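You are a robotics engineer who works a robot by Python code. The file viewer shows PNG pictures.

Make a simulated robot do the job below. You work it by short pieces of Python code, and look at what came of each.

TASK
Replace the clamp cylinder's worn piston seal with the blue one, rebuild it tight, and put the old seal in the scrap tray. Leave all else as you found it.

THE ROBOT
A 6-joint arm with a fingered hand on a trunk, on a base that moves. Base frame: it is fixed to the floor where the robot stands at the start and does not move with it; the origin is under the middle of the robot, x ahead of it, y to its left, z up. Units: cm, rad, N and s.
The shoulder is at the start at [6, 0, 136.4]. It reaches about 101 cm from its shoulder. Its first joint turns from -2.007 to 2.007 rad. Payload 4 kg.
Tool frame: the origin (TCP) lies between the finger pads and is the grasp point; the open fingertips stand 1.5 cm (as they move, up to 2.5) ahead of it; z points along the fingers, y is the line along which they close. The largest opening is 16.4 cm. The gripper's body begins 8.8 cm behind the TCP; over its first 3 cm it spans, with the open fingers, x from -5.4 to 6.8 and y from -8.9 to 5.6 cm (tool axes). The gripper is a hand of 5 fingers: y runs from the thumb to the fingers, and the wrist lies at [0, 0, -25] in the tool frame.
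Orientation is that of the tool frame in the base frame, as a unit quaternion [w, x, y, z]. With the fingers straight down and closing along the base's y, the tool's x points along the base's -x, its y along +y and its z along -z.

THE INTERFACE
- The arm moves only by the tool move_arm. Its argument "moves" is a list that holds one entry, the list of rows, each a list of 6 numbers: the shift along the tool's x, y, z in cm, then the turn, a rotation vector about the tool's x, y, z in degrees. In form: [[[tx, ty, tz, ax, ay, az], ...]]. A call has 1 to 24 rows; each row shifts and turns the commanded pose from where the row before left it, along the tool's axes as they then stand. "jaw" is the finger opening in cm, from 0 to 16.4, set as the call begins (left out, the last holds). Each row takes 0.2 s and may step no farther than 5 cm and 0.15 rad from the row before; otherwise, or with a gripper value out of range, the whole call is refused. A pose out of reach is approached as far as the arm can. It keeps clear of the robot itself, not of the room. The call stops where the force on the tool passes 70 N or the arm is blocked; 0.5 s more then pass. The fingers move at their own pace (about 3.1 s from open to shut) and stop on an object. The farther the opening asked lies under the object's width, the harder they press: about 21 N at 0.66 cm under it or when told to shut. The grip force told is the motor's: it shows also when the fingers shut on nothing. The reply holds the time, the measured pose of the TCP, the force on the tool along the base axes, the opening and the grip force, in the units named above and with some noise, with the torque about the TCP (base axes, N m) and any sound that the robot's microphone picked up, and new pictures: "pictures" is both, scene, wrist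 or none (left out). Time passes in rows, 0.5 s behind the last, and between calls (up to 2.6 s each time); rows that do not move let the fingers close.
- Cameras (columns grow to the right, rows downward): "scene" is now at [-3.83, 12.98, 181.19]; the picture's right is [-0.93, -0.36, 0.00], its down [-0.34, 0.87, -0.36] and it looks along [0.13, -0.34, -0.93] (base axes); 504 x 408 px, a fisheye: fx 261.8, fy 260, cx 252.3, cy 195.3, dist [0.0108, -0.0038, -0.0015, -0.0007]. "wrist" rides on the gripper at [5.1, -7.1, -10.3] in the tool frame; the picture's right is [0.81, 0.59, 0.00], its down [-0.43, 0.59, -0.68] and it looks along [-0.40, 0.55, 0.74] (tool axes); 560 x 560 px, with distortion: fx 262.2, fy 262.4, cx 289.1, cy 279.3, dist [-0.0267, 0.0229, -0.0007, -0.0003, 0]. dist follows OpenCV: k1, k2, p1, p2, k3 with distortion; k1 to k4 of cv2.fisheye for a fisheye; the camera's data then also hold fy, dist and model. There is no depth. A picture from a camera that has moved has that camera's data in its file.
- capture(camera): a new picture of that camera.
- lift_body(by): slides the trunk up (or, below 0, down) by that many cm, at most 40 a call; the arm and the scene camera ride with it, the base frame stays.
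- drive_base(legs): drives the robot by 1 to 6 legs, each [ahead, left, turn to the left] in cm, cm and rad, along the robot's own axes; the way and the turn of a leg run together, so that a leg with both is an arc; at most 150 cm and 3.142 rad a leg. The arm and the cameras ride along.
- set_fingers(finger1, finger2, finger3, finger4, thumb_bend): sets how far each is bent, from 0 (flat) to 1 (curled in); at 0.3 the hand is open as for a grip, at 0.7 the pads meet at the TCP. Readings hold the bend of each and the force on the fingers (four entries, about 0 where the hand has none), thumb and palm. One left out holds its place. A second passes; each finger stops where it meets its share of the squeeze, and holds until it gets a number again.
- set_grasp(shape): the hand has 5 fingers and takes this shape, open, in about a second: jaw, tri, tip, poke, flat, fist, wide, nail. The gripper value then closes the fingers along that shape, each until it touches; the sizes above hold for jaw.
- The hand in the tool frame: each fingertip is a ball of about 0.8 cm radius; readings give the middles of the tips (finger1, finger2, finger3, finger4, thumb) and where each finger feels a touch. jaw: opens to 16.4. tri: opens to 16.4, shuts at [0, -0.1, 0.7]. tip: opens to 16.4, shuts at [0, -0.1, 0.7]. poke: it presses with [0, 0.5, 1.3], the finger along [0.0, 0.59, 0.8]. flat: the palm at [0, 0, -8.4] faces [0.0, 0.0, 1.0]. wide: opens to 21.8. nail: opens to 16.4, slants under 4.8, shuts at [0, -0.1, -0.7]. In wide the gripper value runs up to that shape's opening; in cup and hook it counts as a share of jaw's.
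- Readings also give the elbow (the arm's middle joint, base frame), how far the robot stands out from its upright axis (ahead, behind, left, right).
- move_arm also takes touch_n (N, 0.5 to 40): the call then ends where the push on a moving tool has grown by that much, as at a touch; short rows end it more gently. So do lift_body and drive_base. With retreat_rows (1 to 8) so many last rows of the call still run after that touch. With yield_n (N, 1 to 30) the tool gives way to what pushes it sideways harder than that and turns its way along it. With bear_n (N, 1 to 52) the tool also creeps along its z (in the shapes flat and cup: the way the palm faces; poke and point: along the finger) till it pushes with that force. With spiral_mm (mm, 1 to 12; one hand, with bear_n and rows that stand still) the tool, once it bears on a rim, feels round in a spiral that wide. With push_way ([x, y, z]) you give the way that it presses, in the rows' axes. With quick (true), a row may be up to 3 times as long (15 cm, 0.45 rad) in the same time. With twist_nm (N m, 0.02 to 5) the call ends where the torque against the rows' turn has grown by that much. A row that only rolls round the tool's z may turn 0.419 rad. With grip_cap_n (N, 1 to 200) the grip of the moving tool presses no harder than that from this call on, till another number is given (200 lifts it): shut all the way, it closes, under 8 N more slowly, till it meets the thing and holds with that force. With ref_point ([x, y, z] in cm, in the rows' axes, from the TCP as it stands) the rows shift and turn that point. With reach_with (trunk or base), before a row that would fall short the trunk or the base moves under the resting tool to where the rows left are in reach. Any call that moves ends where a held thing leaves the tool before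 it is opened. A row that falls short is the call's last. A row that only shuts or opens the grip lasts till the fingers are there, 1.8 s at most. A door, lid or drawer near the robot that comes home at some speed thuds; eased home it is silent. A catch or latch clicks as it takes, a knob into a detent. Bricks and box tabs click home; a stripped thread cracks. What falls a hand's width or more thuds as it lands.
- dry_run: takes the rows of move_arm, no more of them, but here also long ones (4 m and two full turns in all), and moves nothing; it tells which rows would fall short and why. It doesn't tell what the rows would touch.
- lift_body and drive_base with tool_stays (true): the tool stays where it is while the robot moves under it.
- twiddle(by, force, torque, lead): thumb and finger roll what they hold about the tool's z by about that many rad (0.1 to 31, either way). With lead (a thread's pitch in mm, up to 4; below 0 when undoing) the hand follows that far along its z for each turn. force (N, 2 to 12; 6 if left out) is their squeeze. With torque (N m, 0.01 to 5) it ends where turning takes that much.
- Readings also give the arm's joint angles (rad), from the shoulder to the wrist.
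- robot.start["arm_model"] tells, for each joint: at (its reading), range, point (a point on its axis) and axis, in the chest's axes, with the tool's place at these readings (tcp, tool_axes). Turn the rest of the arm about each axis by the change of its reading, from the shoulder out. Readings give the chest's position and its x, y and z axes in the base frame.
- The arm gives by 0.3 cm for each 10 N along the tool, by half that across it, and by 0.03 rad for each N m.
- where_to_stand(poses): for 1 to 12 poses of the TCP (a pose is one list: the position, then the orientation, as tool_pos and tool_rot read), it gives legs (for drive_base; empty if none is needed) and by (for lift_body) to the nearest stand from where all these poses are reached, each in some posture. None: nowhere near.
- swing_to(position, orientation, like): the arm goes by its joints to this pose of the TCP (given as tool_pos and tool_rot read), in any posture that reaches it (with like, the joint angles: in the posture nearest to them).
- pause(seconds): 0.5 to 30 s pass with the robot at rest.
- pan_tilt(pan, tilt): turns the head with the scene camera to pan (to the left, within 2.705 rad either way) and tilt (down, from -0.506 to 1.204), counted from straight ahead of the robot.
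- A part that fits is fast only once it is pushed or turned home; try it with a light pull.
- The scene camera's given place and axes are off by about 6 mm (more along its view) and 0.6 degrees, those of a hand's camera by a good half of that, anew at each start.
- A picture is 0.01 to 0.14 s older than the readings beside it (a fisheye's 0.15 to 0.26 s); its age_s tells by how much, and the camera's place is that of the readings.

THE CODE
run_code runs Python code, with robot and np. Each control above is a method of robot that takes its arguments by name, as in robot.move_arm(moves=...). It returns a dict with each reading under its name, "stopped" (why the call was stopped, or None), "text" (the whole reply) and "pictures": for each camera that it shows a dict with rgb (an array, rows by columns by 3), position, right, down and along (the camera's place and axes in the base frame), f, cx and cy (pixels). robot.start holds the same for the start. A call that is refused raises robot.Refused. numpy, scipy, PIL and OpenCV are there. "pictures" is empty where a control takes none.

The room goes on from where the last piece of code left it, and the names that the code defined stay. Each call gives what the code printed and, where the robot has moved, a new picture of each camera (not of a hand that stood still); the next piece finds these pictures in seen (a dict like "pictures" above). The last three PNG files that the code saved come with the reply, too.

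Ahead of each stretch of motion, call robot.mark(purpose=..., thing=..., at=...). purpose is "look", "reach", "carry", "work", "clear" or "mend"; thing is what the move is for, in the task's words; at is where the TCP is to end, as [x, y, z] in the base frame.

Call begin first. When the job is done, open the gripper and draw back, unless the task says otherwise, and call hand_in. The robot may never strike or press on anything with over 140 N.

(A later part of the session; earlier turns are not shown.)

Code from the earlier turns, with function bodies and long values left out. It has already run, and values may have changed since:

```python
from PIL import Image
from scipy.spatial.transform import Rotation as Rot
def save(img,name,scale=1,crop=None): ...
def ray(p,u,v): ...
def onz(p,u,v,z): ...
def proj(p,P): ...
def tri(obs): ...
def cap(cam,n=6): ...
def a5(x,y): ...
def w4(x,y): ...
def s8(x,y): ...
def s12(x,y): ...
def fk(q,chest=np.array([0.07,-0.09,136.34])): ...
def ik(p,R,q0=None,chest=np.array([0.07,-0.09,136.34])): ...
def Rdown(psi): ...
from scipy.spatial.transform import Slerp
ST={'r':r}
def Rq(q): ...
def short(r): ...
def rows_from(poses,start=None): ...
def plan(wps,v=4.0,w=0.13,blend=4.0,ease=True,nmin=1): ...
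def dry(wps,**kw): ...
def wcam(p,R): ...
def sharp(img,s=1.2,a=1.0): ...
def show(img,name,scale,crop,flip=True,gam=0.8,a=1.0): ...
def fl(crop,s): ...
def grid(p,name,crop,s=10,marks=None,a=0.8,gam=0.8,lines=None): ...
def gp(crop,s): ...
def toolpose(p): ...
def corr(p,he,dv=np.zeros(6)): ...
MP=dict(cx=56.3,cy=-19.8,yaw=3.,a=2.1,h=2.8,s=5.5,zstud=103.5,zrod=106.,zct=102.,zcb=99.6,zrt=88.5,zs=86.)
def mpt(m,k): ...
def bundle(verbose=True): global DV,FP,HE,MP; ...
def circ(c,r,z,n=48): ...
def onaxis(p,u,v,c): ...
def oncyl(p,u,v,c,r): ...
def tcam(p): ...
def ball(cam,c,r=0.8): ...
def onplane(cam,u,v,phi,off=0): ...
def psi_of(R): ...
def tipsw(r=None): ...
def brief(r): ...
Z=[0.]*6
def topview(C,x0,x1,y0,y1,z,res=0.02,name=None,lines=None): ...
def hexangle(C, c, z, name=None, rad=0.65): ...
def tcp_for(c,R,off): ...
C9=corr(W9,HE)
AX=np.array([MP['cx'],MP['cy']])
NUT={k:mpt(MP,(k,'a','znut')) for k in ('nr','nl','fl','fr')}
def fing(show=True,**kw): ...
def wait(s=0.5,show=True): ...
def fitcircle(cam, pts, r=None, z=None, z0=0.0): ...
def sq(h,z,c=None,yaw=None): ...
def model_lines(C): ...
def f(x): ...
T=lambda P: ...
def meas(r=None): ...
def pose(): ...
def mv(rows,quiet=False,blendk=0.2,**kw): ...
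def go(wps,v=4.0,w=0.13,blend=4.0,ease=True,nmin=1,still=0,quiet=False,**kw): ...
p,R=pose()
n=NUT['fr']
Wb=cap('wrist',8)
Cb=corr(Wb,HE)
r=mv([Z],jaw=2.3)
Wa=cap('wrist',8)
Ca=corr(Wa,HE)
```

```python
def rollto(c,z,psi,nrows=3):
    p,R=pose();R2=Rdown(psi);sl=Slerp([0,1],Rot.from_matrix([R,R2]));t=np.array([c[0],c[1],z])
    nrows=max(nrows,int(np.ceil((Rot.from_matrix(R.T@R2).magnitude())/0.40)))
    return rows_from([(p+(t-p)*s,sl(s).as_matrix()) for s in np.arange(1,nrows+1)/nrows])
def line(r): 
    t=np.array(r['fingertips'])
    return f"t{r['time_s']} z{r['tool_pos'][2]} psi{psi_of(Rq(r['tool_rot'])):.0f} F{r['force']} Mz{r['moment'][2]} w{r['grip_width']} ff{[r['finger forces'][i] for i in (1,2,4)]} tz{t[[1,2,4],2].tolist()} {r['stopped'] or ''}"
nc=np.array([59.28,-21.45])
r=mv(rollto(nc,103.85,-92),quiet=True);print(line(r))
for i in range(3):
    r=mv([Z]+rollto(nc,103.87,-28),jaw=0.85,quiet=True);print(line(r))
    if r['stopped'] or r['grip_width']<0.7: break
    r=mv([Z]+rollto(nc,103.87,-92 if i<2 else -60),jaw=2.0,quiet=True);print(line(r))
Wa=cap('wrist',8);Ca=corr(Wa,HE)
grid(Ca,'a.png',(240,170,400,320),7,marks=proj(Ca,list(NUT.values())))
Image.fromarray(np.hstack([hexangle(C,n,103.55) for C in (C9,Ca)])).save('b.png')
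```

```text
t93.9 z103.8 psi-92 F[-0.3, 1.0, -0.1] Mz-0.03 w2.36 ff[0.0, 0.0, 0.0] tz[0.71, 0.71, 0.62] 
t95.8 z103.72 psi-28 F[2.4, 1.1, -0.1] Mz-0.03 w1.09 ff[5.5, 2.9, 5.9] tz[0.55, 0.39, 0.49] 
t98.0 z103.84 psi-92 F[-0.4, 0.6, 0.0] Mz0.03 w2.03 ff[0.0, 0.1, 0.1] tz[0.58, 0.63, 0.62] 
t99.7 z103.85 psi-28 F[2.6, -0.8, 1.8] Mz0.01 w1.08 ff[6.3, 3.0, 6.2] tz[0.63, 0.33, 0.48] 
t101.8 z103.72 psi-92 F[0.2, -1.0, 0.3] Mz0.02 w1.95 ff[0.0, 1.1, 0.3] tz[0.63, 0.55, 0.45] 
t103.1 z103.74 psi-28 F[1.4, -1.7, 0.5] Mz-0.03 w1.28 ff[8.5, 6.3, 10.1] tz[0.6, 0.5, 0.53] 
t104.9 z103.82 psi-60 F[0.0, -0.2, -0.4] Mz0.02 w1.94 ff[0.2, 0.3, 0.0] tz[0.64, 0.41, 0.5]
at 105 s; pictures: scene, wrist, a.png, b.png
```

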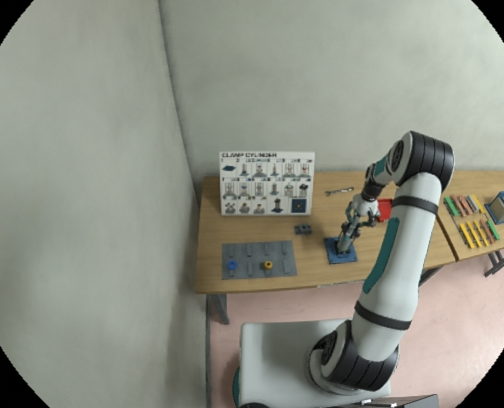

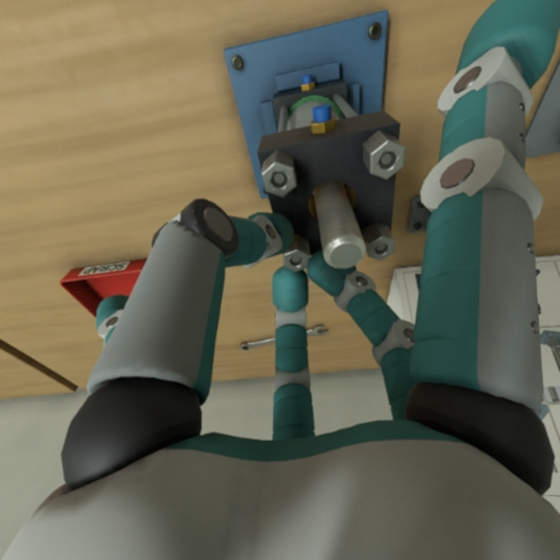

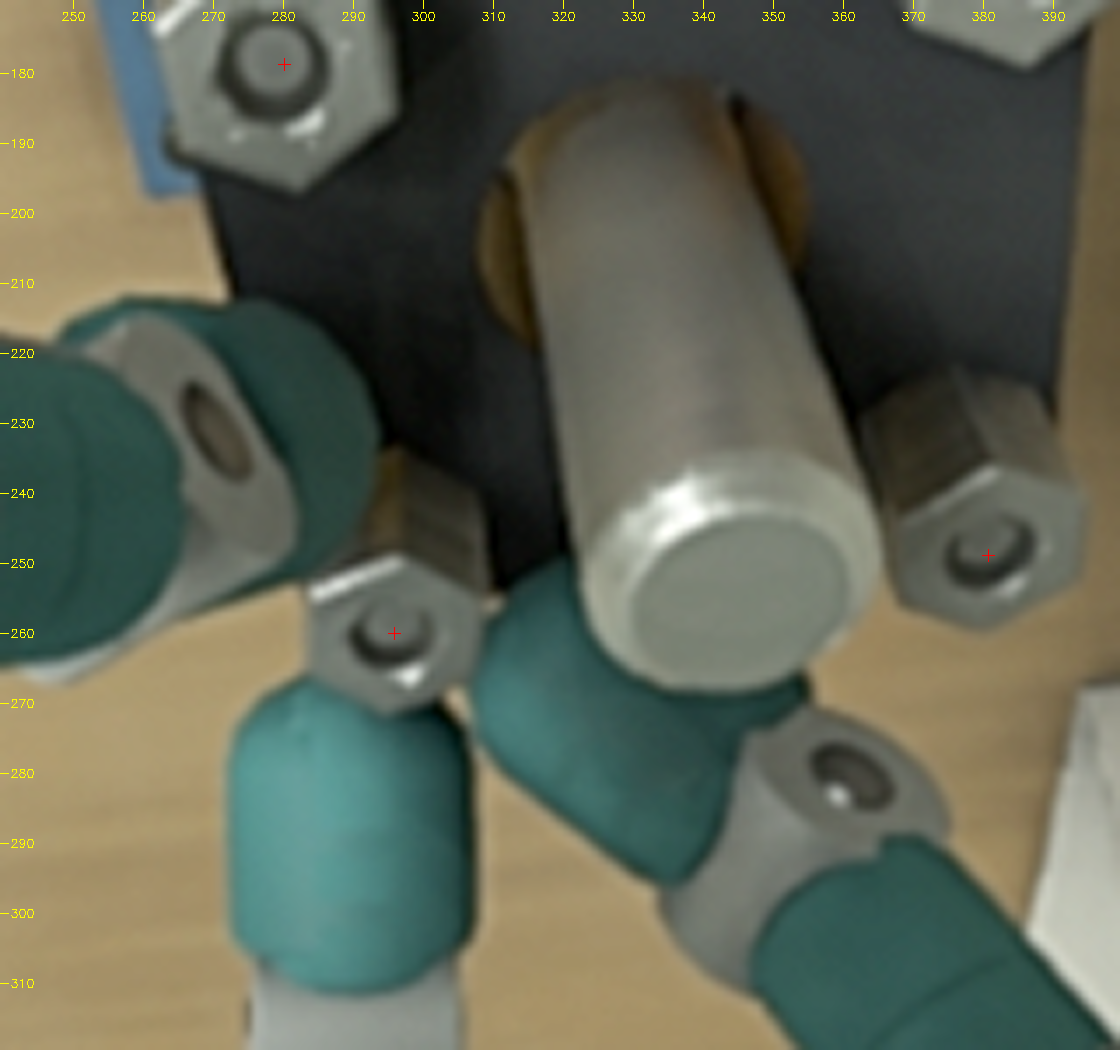

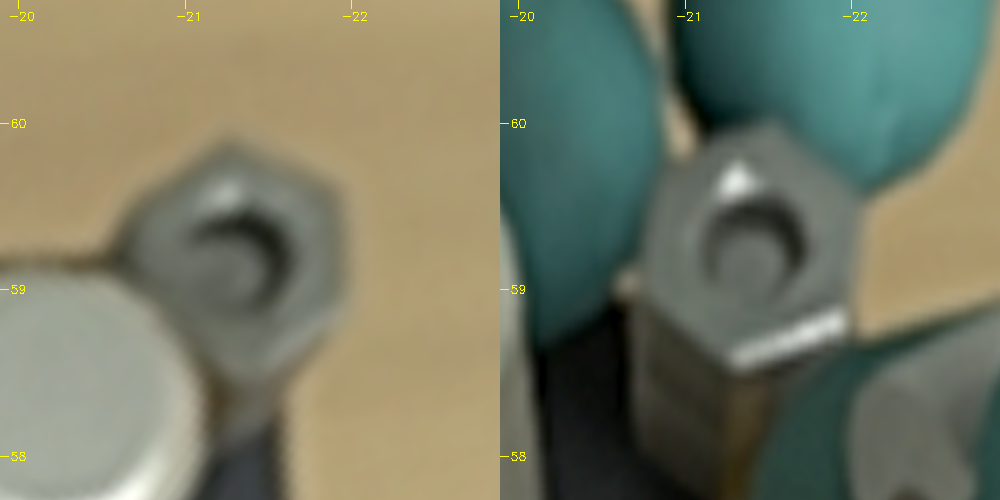

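```python
r=mv([Z]+rollto(nc,103.92,-28,2),jaw=0.85,quiet=True);print(line(r))
r=mv([Z]+rollto(nc,103.92,-90),jaw=2.3,quiet=True);print(line(r))
Wb=cap('wrist',8);Cb=corr(Wb,HE)
Image.fromarray(np.hstack([hexangle(C,n,103.55) for C in (Ca,Cb)])).save('b.png')
```

```text
t106.4 z103.81 psi-28 F[2.2, -1.1, 0.2] Mz0.0 w1.56 ff[10.7, 7.4, 13.3] tz[0.44, 0.47, 0.41] 
t108.5 z103.9 psi-90 F[0.4, -0.3, 0.2] Mz0.01 w2.24 ff[0.1, 0.0, 0.0] tz[0.71, 0.57, 0.61]
at 108 s; pictures: scene, wrist, b.png
```

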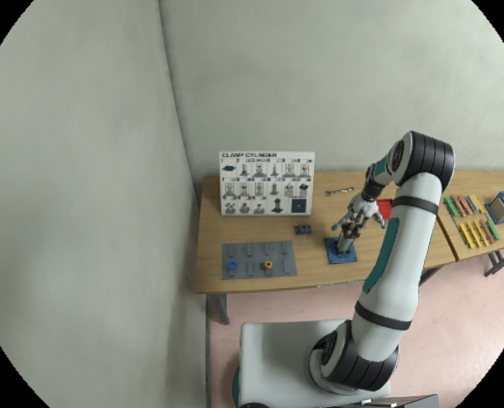

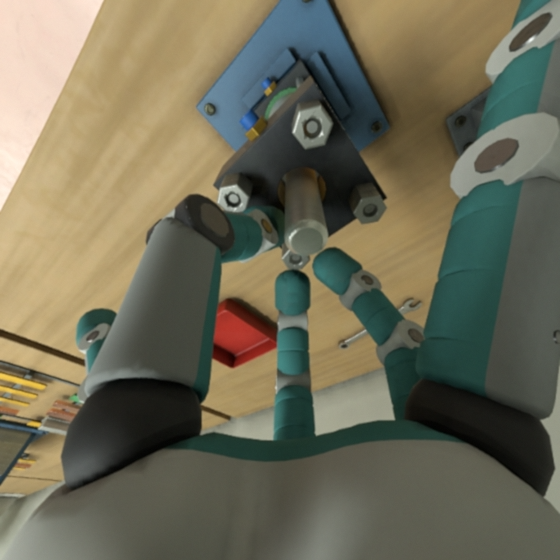

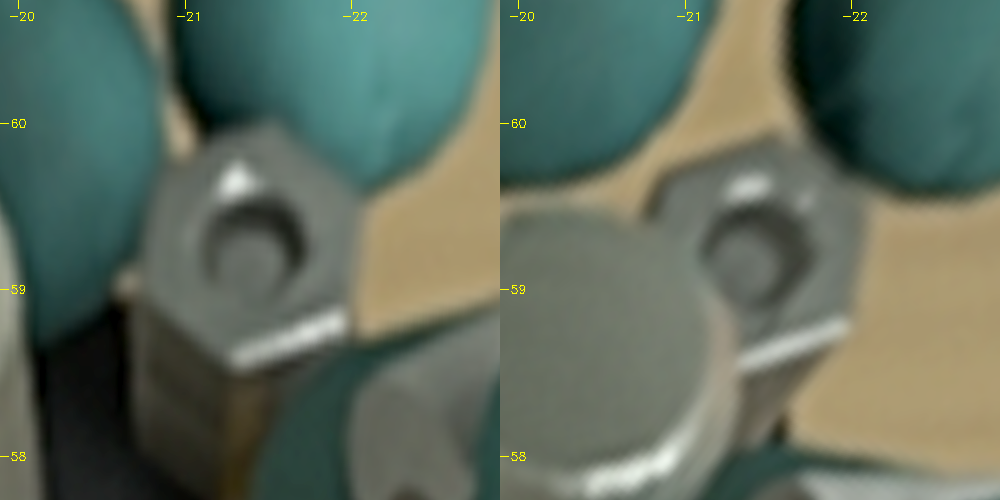

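```python
r=mv([Z,Z],jaw=0.85,quiet=True);print(line(r),r['fingertips'][1:3],r['fingertips'][4])
r=mv(rollto(nc,103.92,-58,2),quiet=True);print(line(r),r['fingertips'][1:3],r['fingertips'][4])
r=wait(0.5)
Wa=cap('wrist',8);Ca=corr(Wa,HE)
r=mv([Z],jaw=2.3,quiet=True);print(line(r))
Wb=cap('wrist',8);Cb=corr(Wb,HE)
Image.fromarray(np.hstack([hexangle(C,n,103.55) for C in (Ca,Cb)])).save('b.png')
```

```text
t110.4 z103.86 psi-90 F[0.4, 0.0, -1.5] Mz0.03 w1.37 ff[6.0, 3.6, 7.8] tz[0.67, 0.55, 0.51]  [[0.79, 1.13, 0.67], [-0.7, 1.03, 0.55]] [-0.01, -1.29, 0.51]
t111.3 z103.99 psi-58 F[0.6, 1.1, -0.8] Mz-0.08 w1.32 ff[7.1, 5.5, 8.4] tz[0.63, 0.49, 0.51]  [[0.53, 1.28, 0.63], [-0.88, 0.79, 0.49]] [-0.01, -1.29, 0.51]
t 111.8 p [59.21, -21.47, 104.01] psi -58.4 F [0.5, 0.44, -0.17] M [0.01, 0.01, -0.11] w 1.18 gf 13.2 ff [0.0, 9.6, 7.5, 0.1, 12.2, 0.1] 
  bend [0.27, 0.67, 0.69, 0.27, 0.67] tips [[8.86, -2.89, 0.53], [0.62, 1.34, 0.54], [-0.88, 0.79, 0.49], [-8.84, -2.89, 0.56], [-0.04, -1.08, 0.42]] [None, [0.34, 0.84, 0.58], [-0.43, 0.59, 0.53], None, [-0.08, -0.69, 0.48]]
t114.0 z104.01 psi-58 F[0.6, -0.4, -0.4] Mz0.02 w2.29 ff[0.0, 0.0, 0.0] tz[0.58, 0.7, 0.69]
at 114 s; pictures: scene, wrist, b.png
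```

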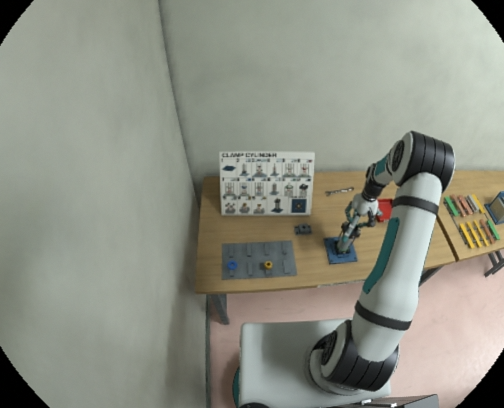

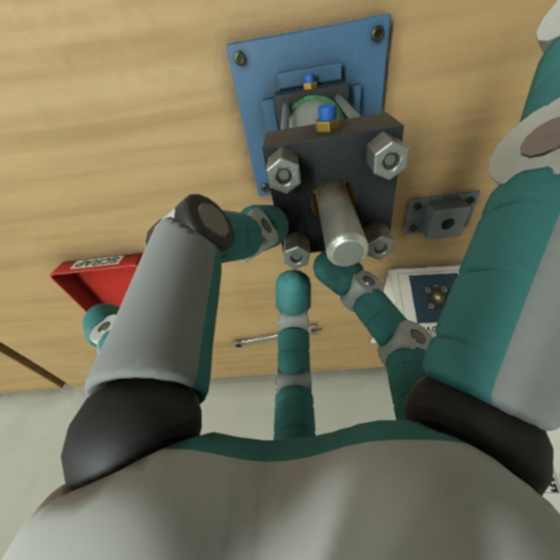

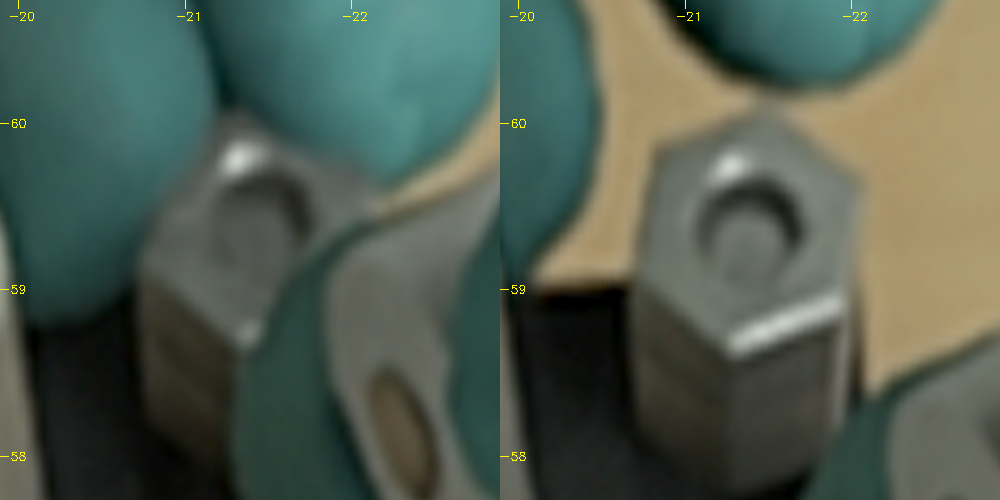

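```python
def angs(C,g,pts,c,z=103.55):
    P=np.array([onz(C,*g(*q),z)[:2] for q in pts]);cc=onz(C,*g(*c),z)[:2];d=P-cc
    e=np.diff(P,axis=0)
    print('centre',cc.round(2),'corner angles',((np.degrees(np.arctan2(d[:,1],d[:,0]))+30)%60-30).round(0),'edge angles',((np.degrees(np.arctan2(e[:,1],e[:,0]))+30)%60-30).round(0),np.hypot(*d.T).round(2))
angs(corr(wcam([59.21,-21.27,106.7],Rdown(-91.9)),HE),gp((200,170),7),[(640,508),(712,497),(742,420)],(660,438))
angs(corr(wcam([59.18,-21.43,104.03],Rdown(-88.1)),HE),gp((220,170),7),[(495,555),(428,615),(465,685),(565,690),(622,625)],(525,622))
angs(corr(wcam([59.28,-21.3,104.48],Rdown(-22)),HE),gp((240,150),6),[(290,548),(243,598),(268,662),(342,680),(402,632),(378,565)],(322,614))
Image.fromarray(np.vstack([np.hstack([hexangle(C,NUT[k],103.55) for k in ('nl','nr','fl')]) for C in (C9,Cb)])).save('b.png')
```

```text
centre [ 59.38 -21.34] corner angles [ 9. -0.  6.] edge angles [2. 6.] [0.75 0.77 0.72]
centre [ 59.28 -21.44] corner angles [-14.  -9. -11.  -9.  -6.] edge angles [-16. -13.  -8.  -7.] [0.66 0.73 0.77 0.74 0.73]
centre [ 59.29 -21.32] corner angles [ -6. -12. -10. -14. -14. -10.] edge angles [ -6. -12. -15. -12. -10.] [0.76 0.72 0.73 0.78 0.75 0.72]
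at 114 s; pictures: b.png
```

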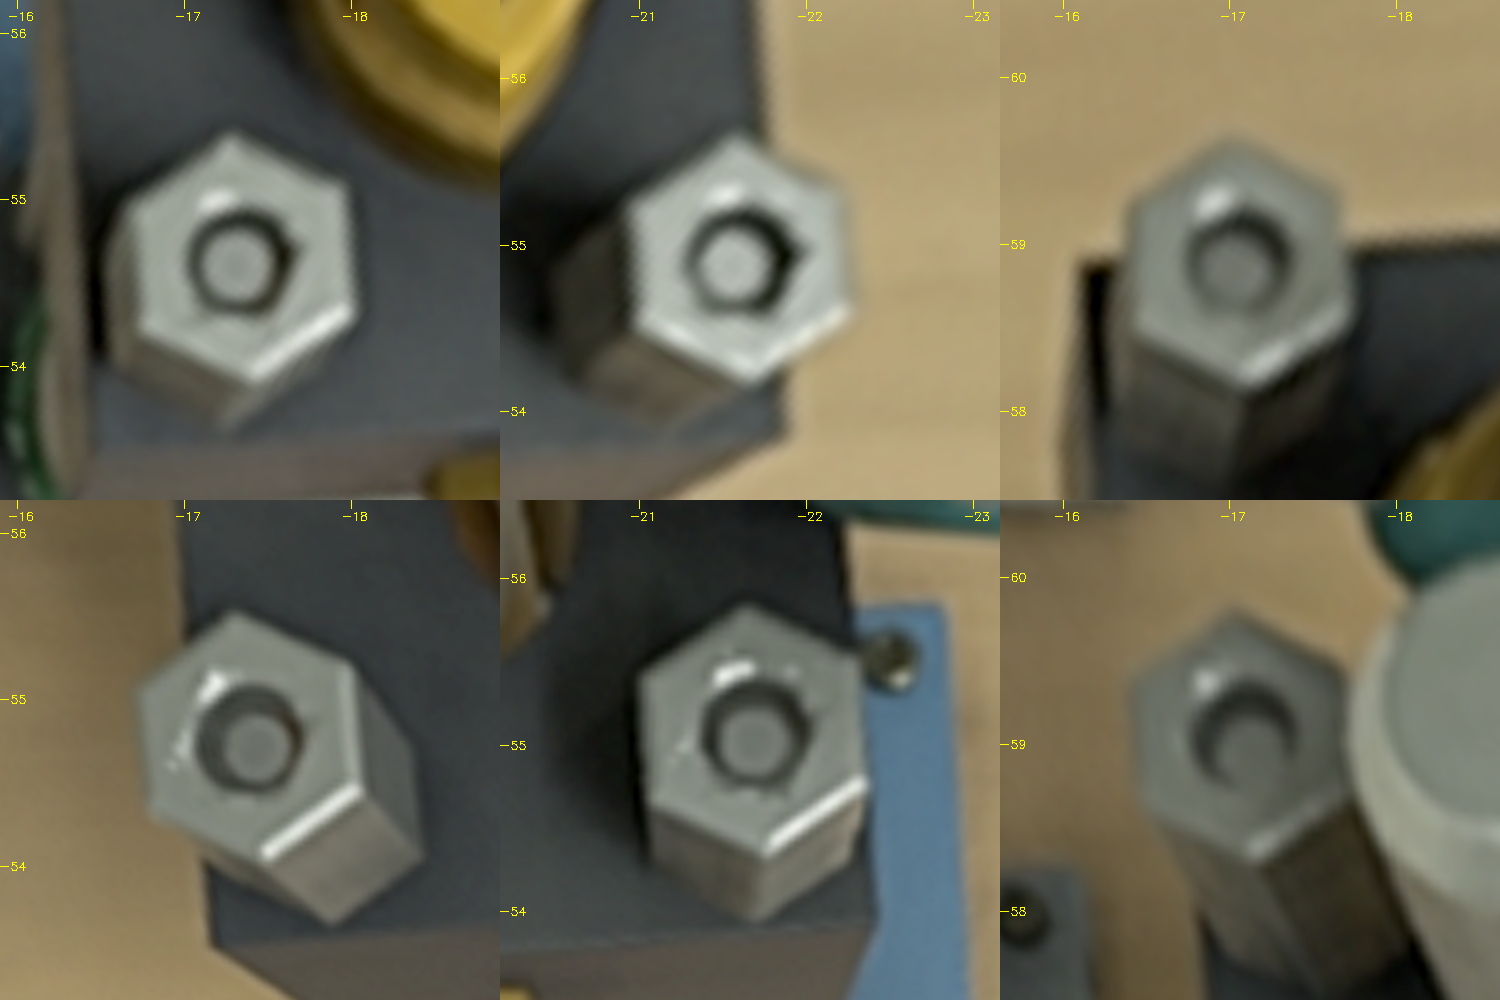

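```python
nc=np.array([59.30,-21.42])
def line(r): 
    t=np.array(r['fingertips'])
    return f"t{r['time_s']} p{r['tool_pos']} psi{psi_of(Rq(r['tool_rot'])):.0f} F{r.get('mean force',r['force'])} Mz{r['moment'][2]} w{r['grip_width']} ff{[r['finger forces'][i] for i in (1,2,4)]} tips{t[[1,2,4]].tolist()} {r['stopped'] or ''}"
r=mv(rollto(nc,103.85,-93,2),quiet=True);print(line(r))
r=mv([Z],jaw=0.55,quiet=True);print(line(r))
ims=[]
for ps in (-56,-44,-30):
    if r['stopped'] or r['grip_width']<0.75: break
    r=mv(rollto(nc,103.85,ps,2)+[Z,Z],quiet=True);print(line(r))
    Ca=corr(cap('wrist',6),HE);ims.append(hexangle(Ca,n,103.55))
Image.fromarray(np.hstack(ims)).save('b.png')
```

```text
t114.7 p[59.32, -21.44, 103.92] psi-93 F[0.8, 0.5, -0.5] Mz-0.01 w2.25 ff[0.1, 0.0, 0.0] tips[[1.11, 1.58, 0.58], [-1.13, 1.59, 0.7], [0.06, -1.92, 0.69]] 
t116.0 p[59.18, -21.63, 103.86] psi-93 F[-0.69, -0.21, 0.1] Mz0.0 w1.17 ff[8.4, 7.1, 15.0] tips[[0.86, 1.04, 0.62], [-0.59, 1.02, 0.5], [0.05, -1.06, 0.55]] 
t117.3 p[59.4, -21.42, 103.69] psi-56 F[-2.32, -0.84, 0.02] Mz-0.13 w1.26 ff[12.7, 10.1, 19.8] tips[[0.47, 1.29, 0.55], [-1.0, 0.67, 0.53], [0.05, -1.06, 0.55]] 
t119.0 p[59.43, -21.51, 103.92] psi-44 F[1.46, -0.1, 0.67] Mz0.03 w0.6 ff[0.1, 0.0, 0.0] tips[[0.48, 0.58, 0.42], [-0.53, 0.52, 0.39], [-0.03, -0.38, 0.31]] stopped in row 4: the held thing left the tool; the commanded pose is now the measured one
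at 119 s; pictures: scene, wrist, b.png
```

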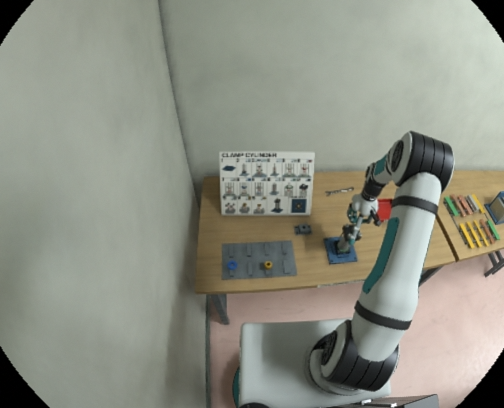

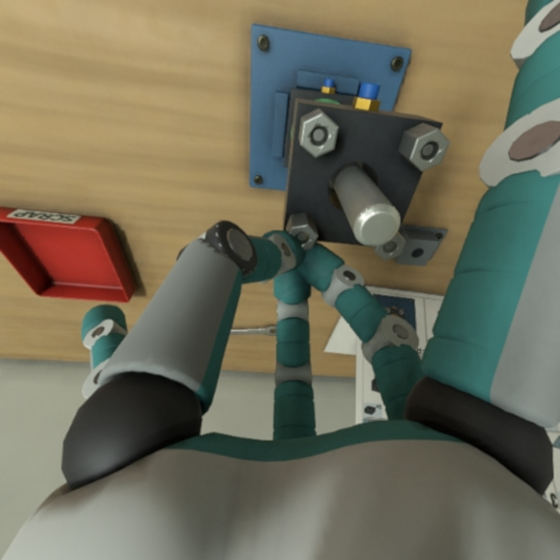

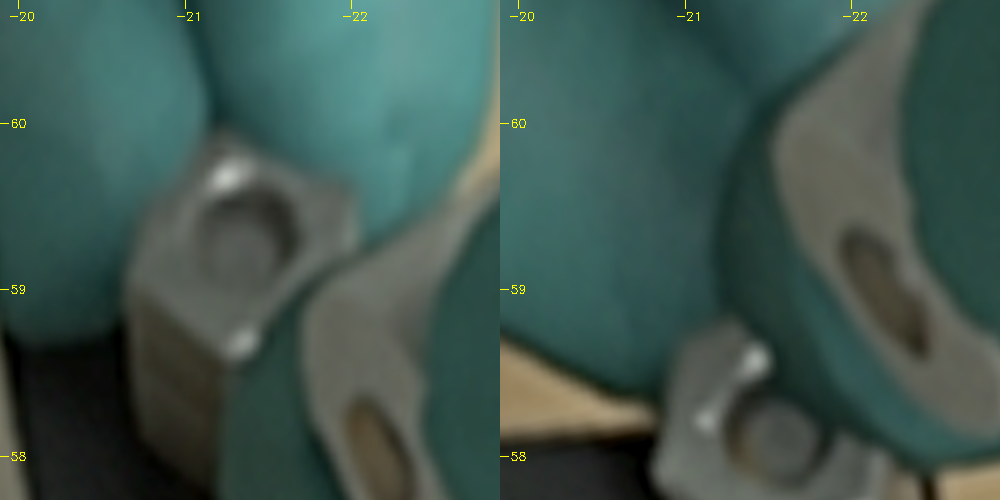

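```python
p,R=pose()
robot.mark(purpose="mend",thing="clamp cylinder",at=[float(p[0]+1.8),float(p[1]),106.0])
r=go([([p[0]+1.8,p[1]+0.1,p[2]+0.05],R)],v=0.2)
r=go([([p[0]+1.9,p[1]+0.1,106.0],R)],v=1.0)
Wa=cap('wrist',8);Ca=corr(Wa,HE)
grid(Ca,'a.png',(220,10,460,300),4,lines=model_lines(Ca))
Image.fromarray(np.hstack([hexangle(C,n,103.55) for C in (Cb,Ca)])).save('b.png')
```

```text
t 121.7 p [61.25, -21.34, 104.06] psi -43.8 F [0.2, -0.5, -0.4] M [0.01, 0.0, 0.03] w 0.43 gf 0.0 ff [0.0, 0.0, 0.1, 0.0, 0.1, 0.1] 
t 122.8 p [61.4, -21.36, 105.87] psi -43.8 F [0.7, 0.0, 0.0] M [-0.02, -0.01, 0.0] w 0.55 gf 0.1 ff [0.0, 0.0, 0.0, 0.0, 0.0, 0.0]
at 123 s; pictures: scene, wrist, a.png, b.png
```

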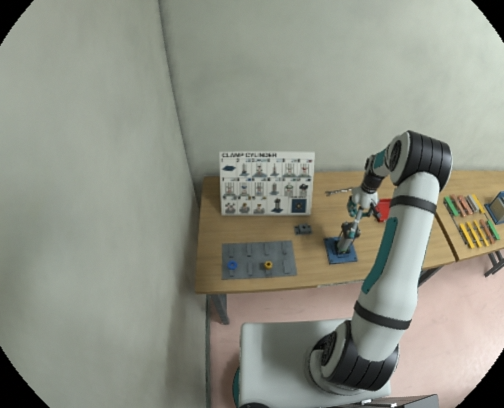

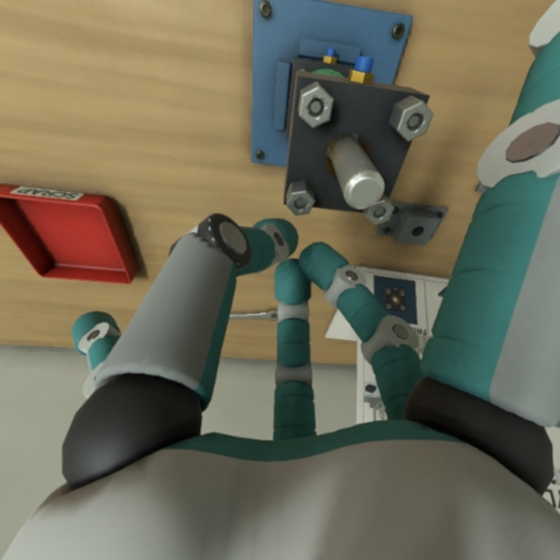

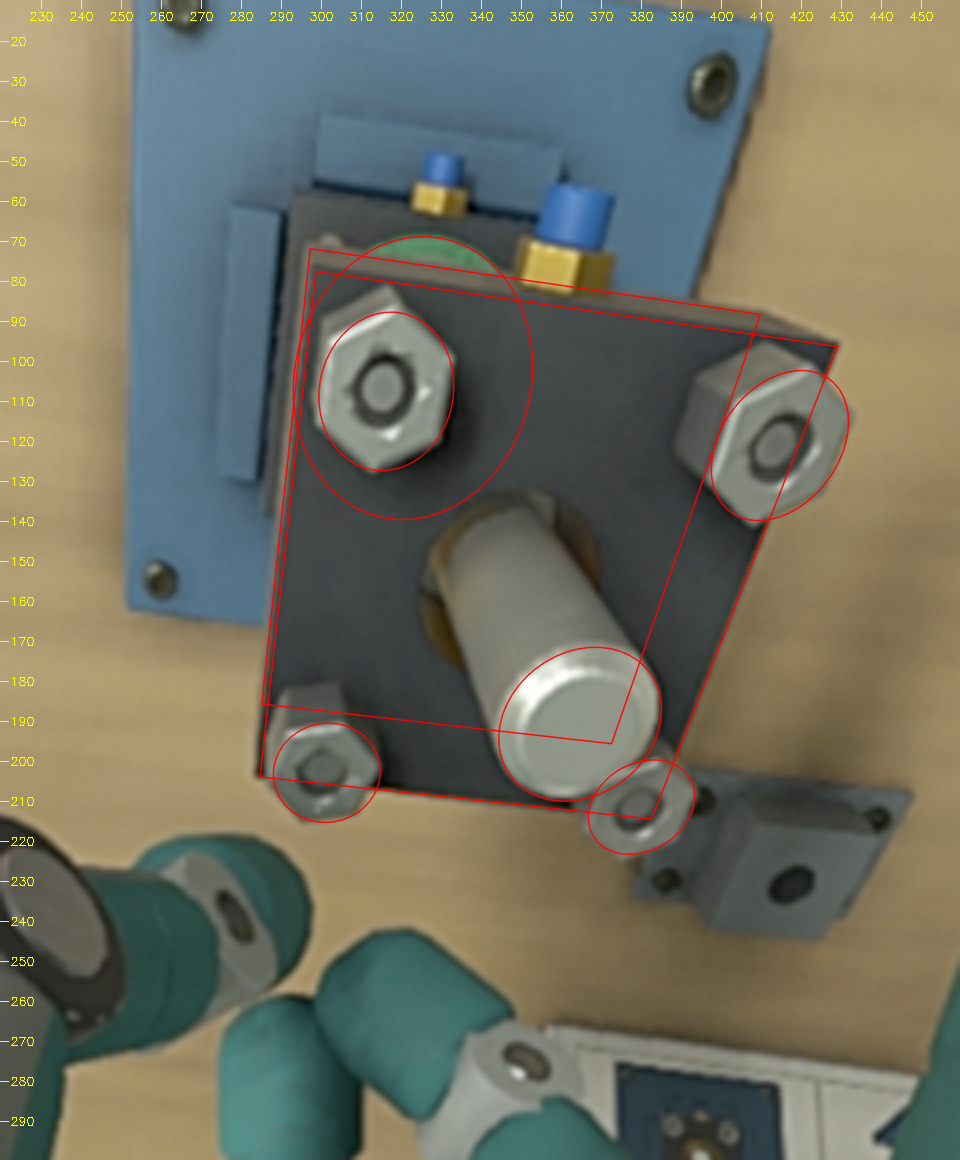

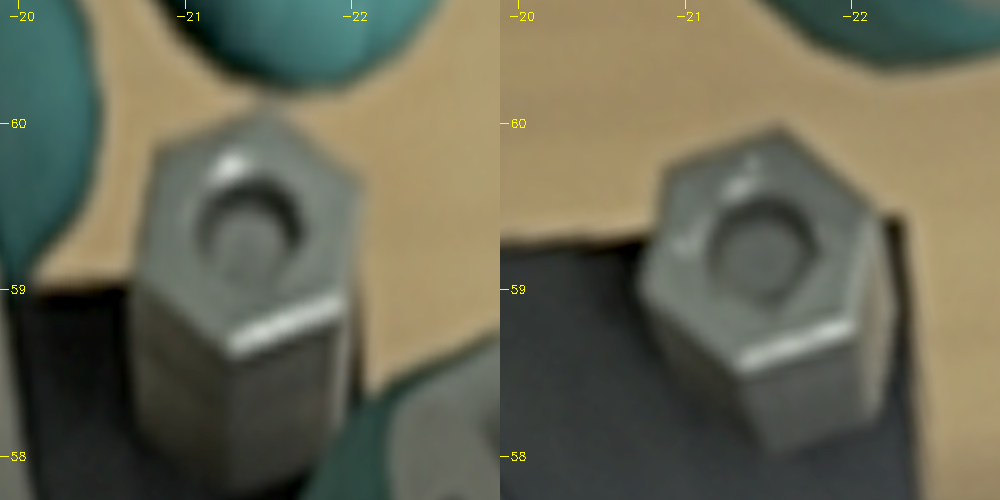

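```python
nc=np.array([59.25,-21.42])
robot.mark(purpose="work",thing="far-right tie rod nut",at=[59.25,-21.42,103.9])
r=go([([nc[0],nc[1],105.8],Rdown(-70)),([nc[0],nc[1],103.9],Rdown(-80))],v=0.8,w=0.14,blend=0.7,jaw=2.3,quiet=True);print(line(r))
r=mv([Z,Z],jaw=0.9,quiet=True);print(line(r))
r=mv(rollto(nc,103.9,-56,2)+[Z,Z],quiet=True);print(line(r))
Cb=corr(cap('wrist',6),HE)
Image.fromarray(np.hstack([hexangle(C,n,103.55) for C in (Ca,Cb)])).save('b.png')
```

```text
t124.6 p[59.34, -21.37, 103.81] psi-80 F[0.0, 0.9, 0.6] Mz0.01 w2.26 ff[0.0, 0.0, 0.1] tips[[1.17, 1.61, 0.67], [-1.12, 1.58, 0.69], [-0.02, -1.9, 0.51]] 
t125.9 p[59.35, -21.35, 103.8] psi-80 F[0.18, 0.18, -0.01] Mz-0.01 w1.25 ff[4.4, 3.0, 5.6] tips[[0.78, 1.18, 0.58], [-0.76, 0.85, 0.57], [0.05, -1.28, 0.63]] 
t127.2 p[59.4, -21.32, 103.74] psi-56 F[1.03, 0.61, -0.16] Mz-0.04 w1.28 ff[6.0, 7.2, 8.3] tips[[0.81, 0.98, 0.59], [-0.97, 0.91, 0.54], [0.01, -1.22, 0.56]]
at 127 s; pictures: scene, wrist, b.png
```

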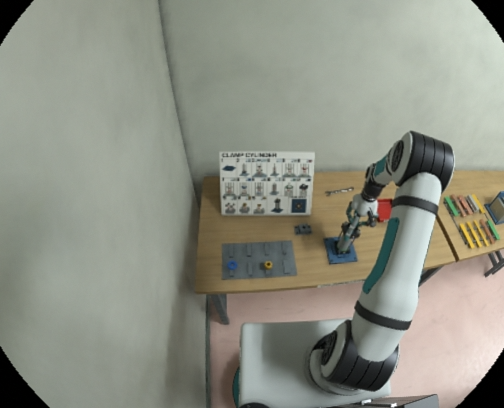

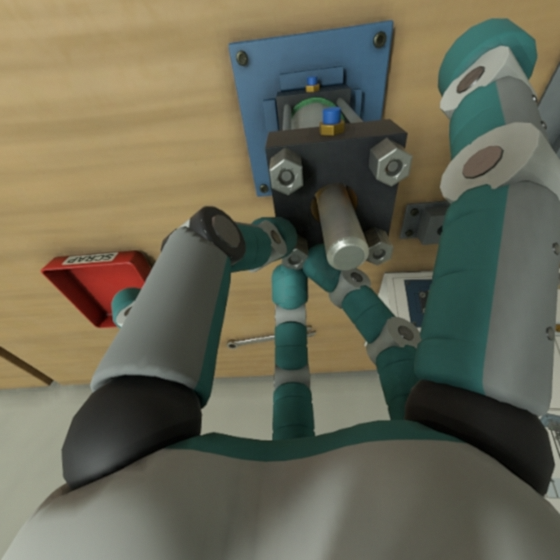

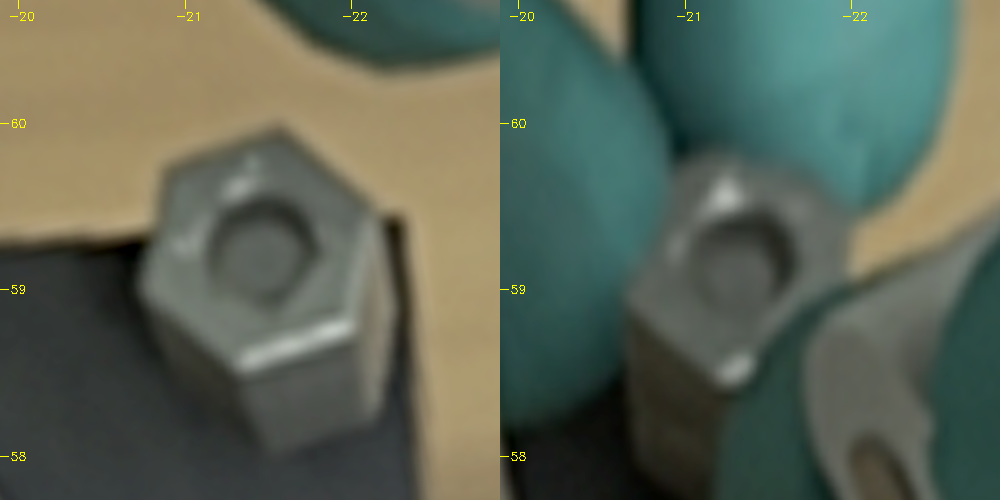

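```python
r=mv(rollto(nc,103.92,-93,3)+[Z,Z],quiet=True);print(line(r))
Ca=corr(cap('wrist',6),HE)
r=mv([Z]+rollto(nc,104.3,-70,2),jaw=2.4,quiet=True);print(line(r))
Cc=corr(cap('wrist',12),HE)
Image.fromarray(np.hstack([hexangle(C,n,103.55) for C in (Cb,Ca,Cc)])).save('b.png')
grid(Cc,'a.png',(260,170,420,290),9)
```

```text
t128.7 p[59.27, -21.43, 103.87] psi-93 F[0.73, -1.17, 0.32] Mz0.03 w1.3 ff[4.2, 2.5, 6.2] tips[[0.63, 1.17, 0.61], [-0.39, 0.94, 0.47], [0.01, -1.22, 0.56]] 
t130.6 p[59.14, -21.51, 104.37] psi-70 F[0.5, 0.2, -0.3] Mz0.0 w2.46 ff[0.0, 0.0, 0.0] tips[[1.23, 1.57, 0.63], [-1.12, 1.64, 0.65], [0.0, -1.98, 0.67]]
at 131 s; pictures: scene, wrist, b.png, a.png
```

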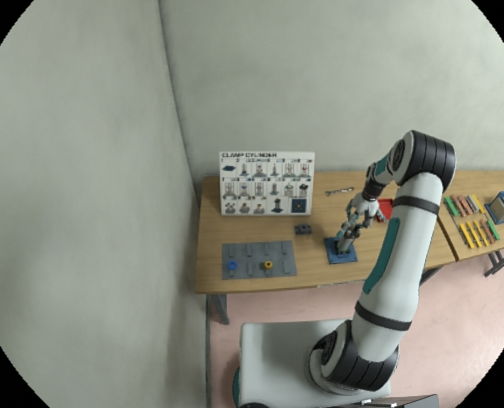

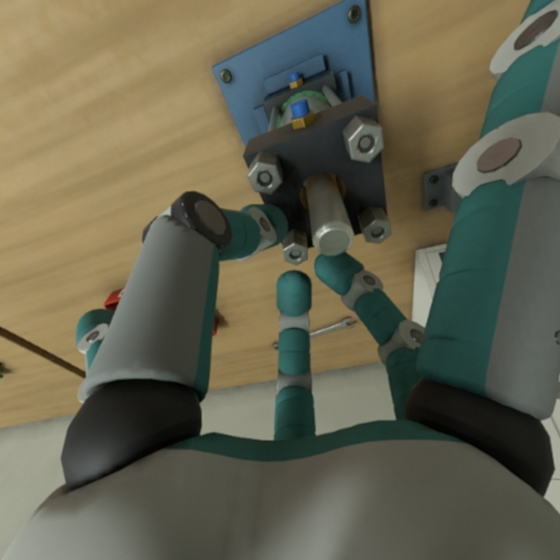

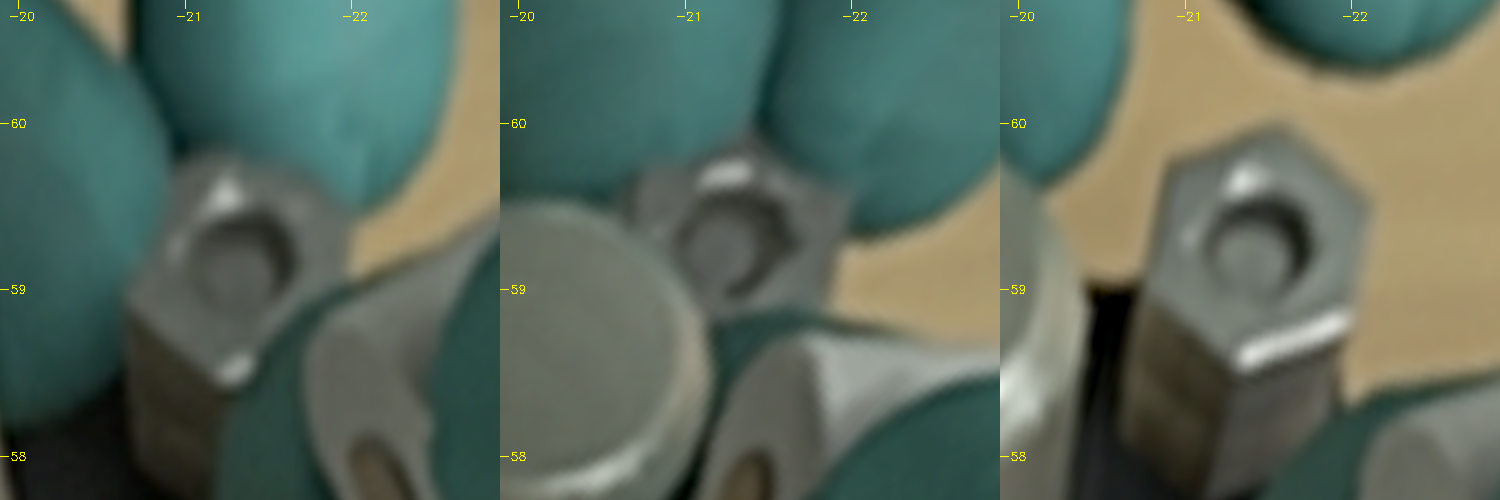

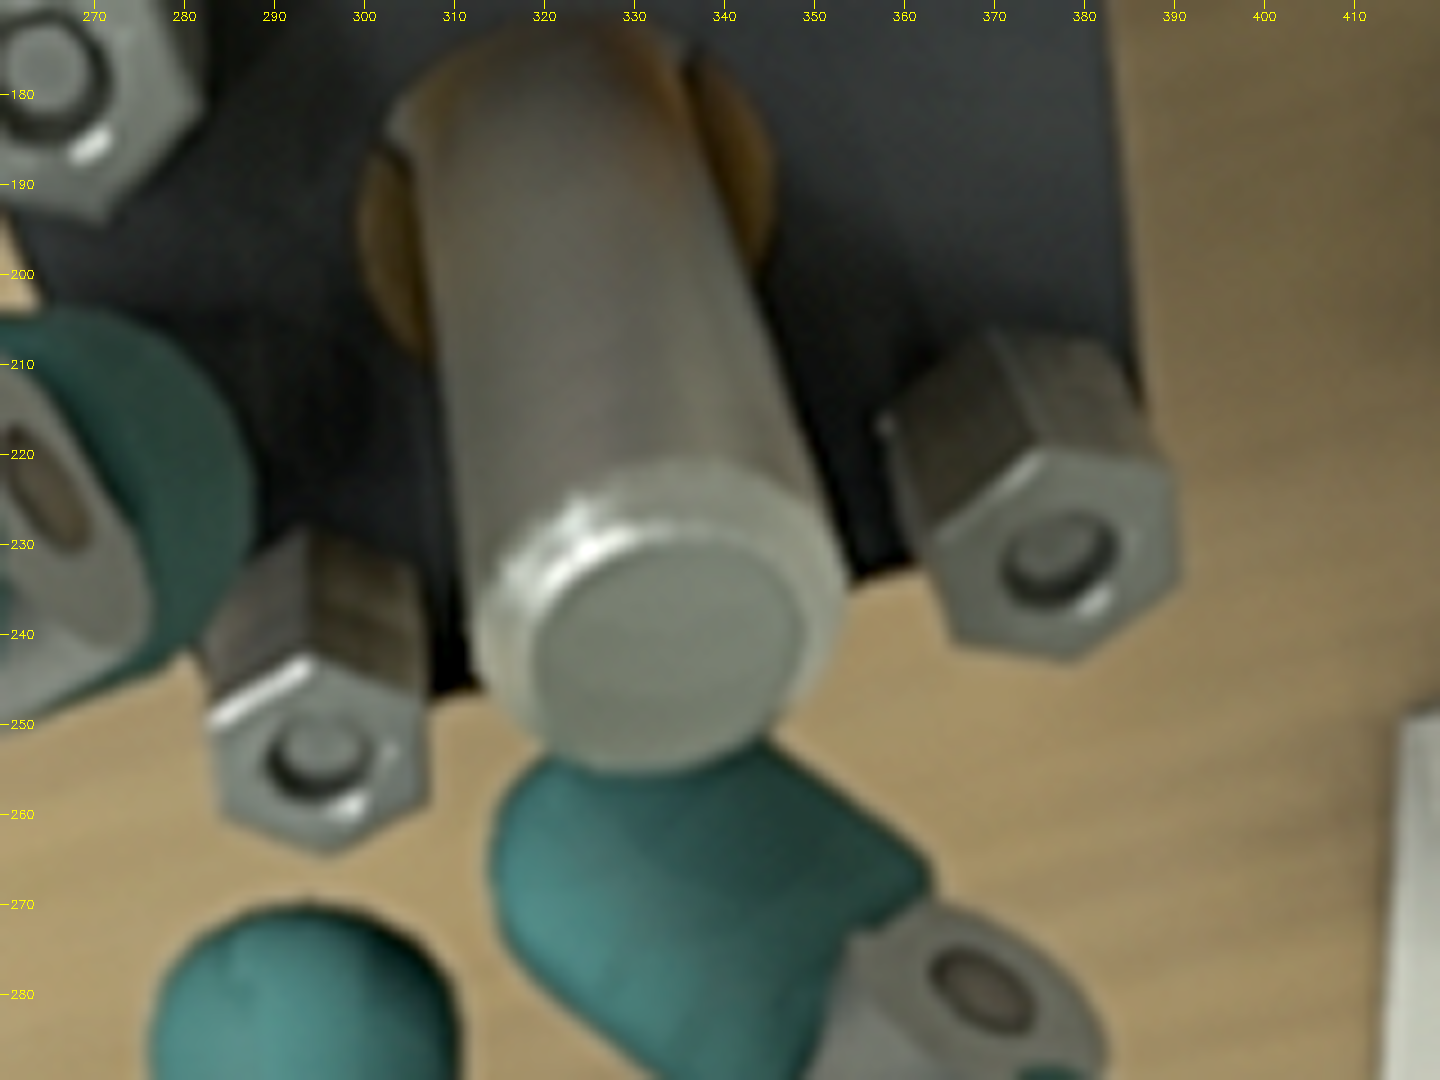

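```python
n=NUT['fl'];nc=np.array([58.97,-17.11]);p,R=pose()
robot.mark(purpose="reach",thing="far-left tie rod nut",at=[58.97,-17.11,103.87])
r=go([([p[0],p[1],108.6],Rdown(-76)),([nc[0],nc[1],108.6],Rdown(-125)),([nc[0],nc[1],103.9],Rdown(-138))],v=1.5,w=0.14,blend=1.2,quiet=True);print(line(r))
Ca=corr(cap('wrist',6),HE)
robot.mark(purpose="work",thing="far-left tie rod nut",at=[58.97,-17.11,103.87])
r=mv([Z,Z],jaw=0.8,quiet=True);print(line(r))
r=mv(rollto(nc,103.88,-104,2)+[Z,Z],quiet=True);print(line(r))
Cb=corr(cap('wrist',6),HE)
Image.fromarray(np.hstack([hexangle(C,n,103.55) for C in (Ca,Cb)])).save('b.png')
```

```text
t133.6 p[59.06, -16.99, 103.92] psi-138 F[-0.5, -0.3, -0.5] Mz-0.02 w2.46 ff[0.1, 0.1, 0.0] tips[[1.23, 1.57, 0.63], [-1.12, 1.64, 0.65], [0.0, -1.98, 0.67]] 
t135.1 p[58.9, -16.95, 103.9] psi-138 F[0.29, -0.69, -0.02] Mz0.0 w1.58 ff[7.7, 6.5, 9.6] tips[[0.71, 1.11, 0.56], [-0.85, 1.05, 0.49], [-0.02, -1.17, 0.4]] 
t137.0 p[58.83, -16.96, 103.79] psi-104 F[-0.27, 0.83, -0.12] Mz-0.12 w1.51 ff[11.2, 12.5, 15.8] tips[[0.8, 1.12, 0.5], [-0.9, 0.96, 0.45], [-0.02, -1.12, 0.42]]
at 137 s; pictures: scene, wrist, b.png
```

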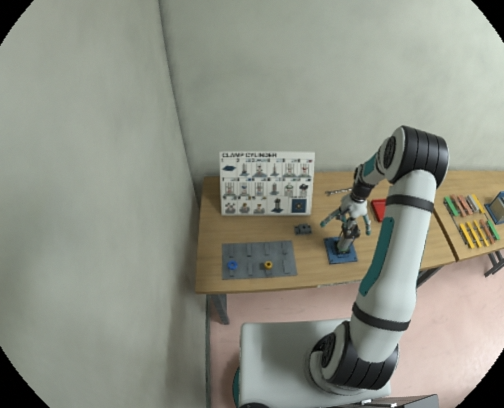

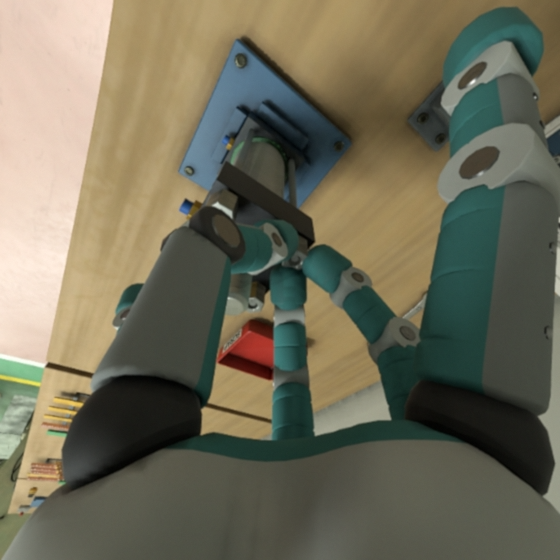

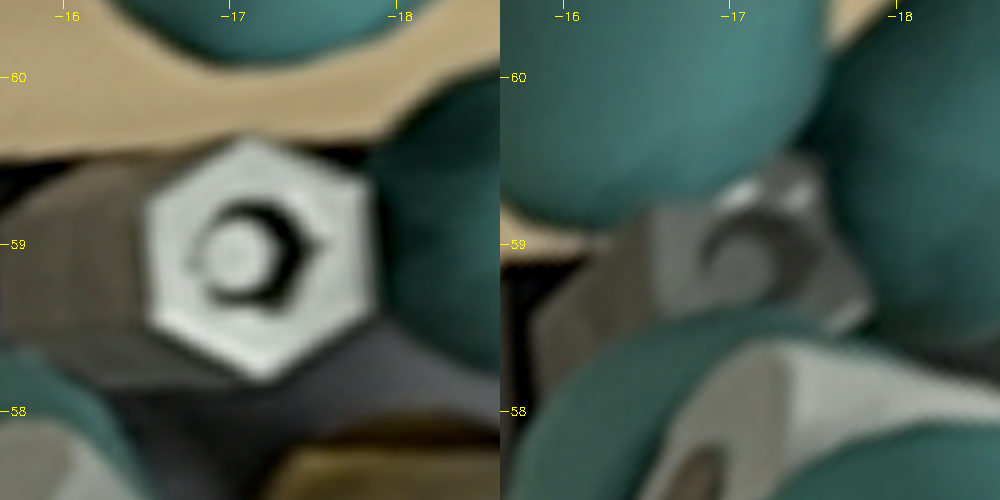

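```python
def line5(r):
    t=np.array(r['fingertips'])
    return f"t{r['time_s']} p{r['tool_pos']} psi{psi_of(Rq(r['tool_rot'])):.0f} F{r.get('mean force',r['force'])} Mz{r['moment'][2]} gf{r['grasp_force']} ff{r['finger forces'][:5]} bend{r['bend']} tips{t.tolist()} {r['stopped'] or ''}"
r=fing(False,finger1=0.70);print(line5(r))
r=wait(1.5,False);print(line5(r))
```

```text
t138.1 p[58.84, -17.01, 103.8] psi-104 F[-0.51, 1.76, -0.23] Mz-0.11 gf20.2 ff[0.1, 11.3, 13.1, 0.0, 16.3] bend[0.42, 0.69, 0.69, 0.27, 0.67] tips[[6.08, -1.96, 1.25], [0.8, 1.12, 0.5], [-0.9, 0.96, 0.45], [-8.91, -2.94, 0.51], [-0.02, -1.12, 0.42]] 
t139.6 p[58.92, -17.17, 103.92] psi-104 F[-0.41, 1.89, 0.07] Mz-0.11 gf20.4 ff[0.1, 11.5, 13.2, 0.0, 16.2] bend[0.44, 0.69, 0.69, 0.27, 0.67] tips[[5.64, -1.79, 1.34], [0.8, 1.12, 0.5], [-0.9, 0.96, 0.45], [-8.91, -2.94, 0.51], [-0.02, -1.12, 0.42]]
at 140 s; pictures: scene, wrist
```

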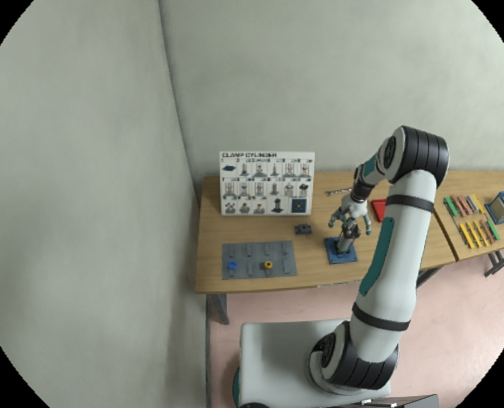

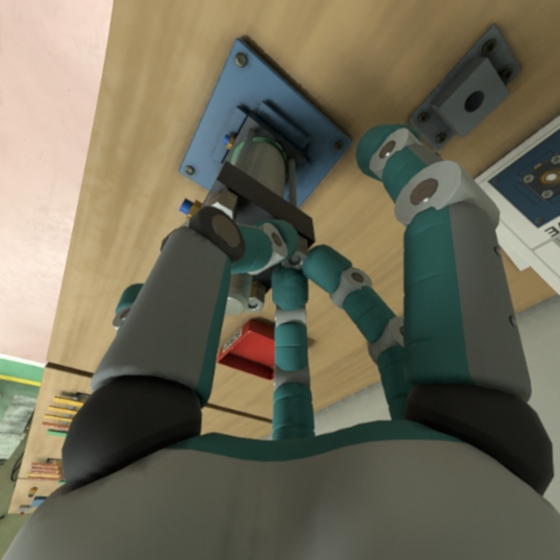

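```python
for i in range(4):
    r=fing(False,finger1=0.72);print(line5(r))
    if r['finger forces'][0]>3: break
```

```text
t140.6 p[58.92, -17.17, 103.92] psi-104 F[-0.65, 1.8, 0.3] Mz-0.12 gf21.1 ff[0.0, 11.5, 13.5, 0.0, 17.0] bend[0.56, 0.69, 0.69, 0.27, 0.67] tips[[3.34, -1.12, 1.19], [0.8, 1.12, 0.5], [-0.9, 0.96, 0.45], [-8.91, -2.94, 0.51], [-0.02, -1.12, 0.42]] 
t141.5 p[58.92, -17.17, 103.92] psi-104 F[-0.41, 1.61, -0.02] Mz-0.09 gf21.8 ff[0.8, 11.6, 13.7, 0.0, 16.8] bend[0.67, 0.69, 0.69, 0.27, 0.67] tips[[1.3, -0.45, 0.73], [0.8, 1.12, 0.5], [-0.9, 0.96, 0.45], [-8.91, -2.94, 0.51], [-0.02, -1.12, 0.42]] 
t142.4 p[58.92, -17.16, 103.93] psi-104 F[-0.67, 1.72, 0.25] Mz-0.07 gf22.6 ff[4.9, 10.8, 14.3, 0.1, 15.1] bend[0.68, 0.69, 0.68, 0.27, 0.67] tips[[1.11, -0.44, 0.79], [0.75, 0.98, 0.48], [-0.88, 1.06, 0.44], [-8.91, -2.94, 0.51], [-0.02, -1.12, 0.42]]
at 142 s; pictures: scene, wrist
```

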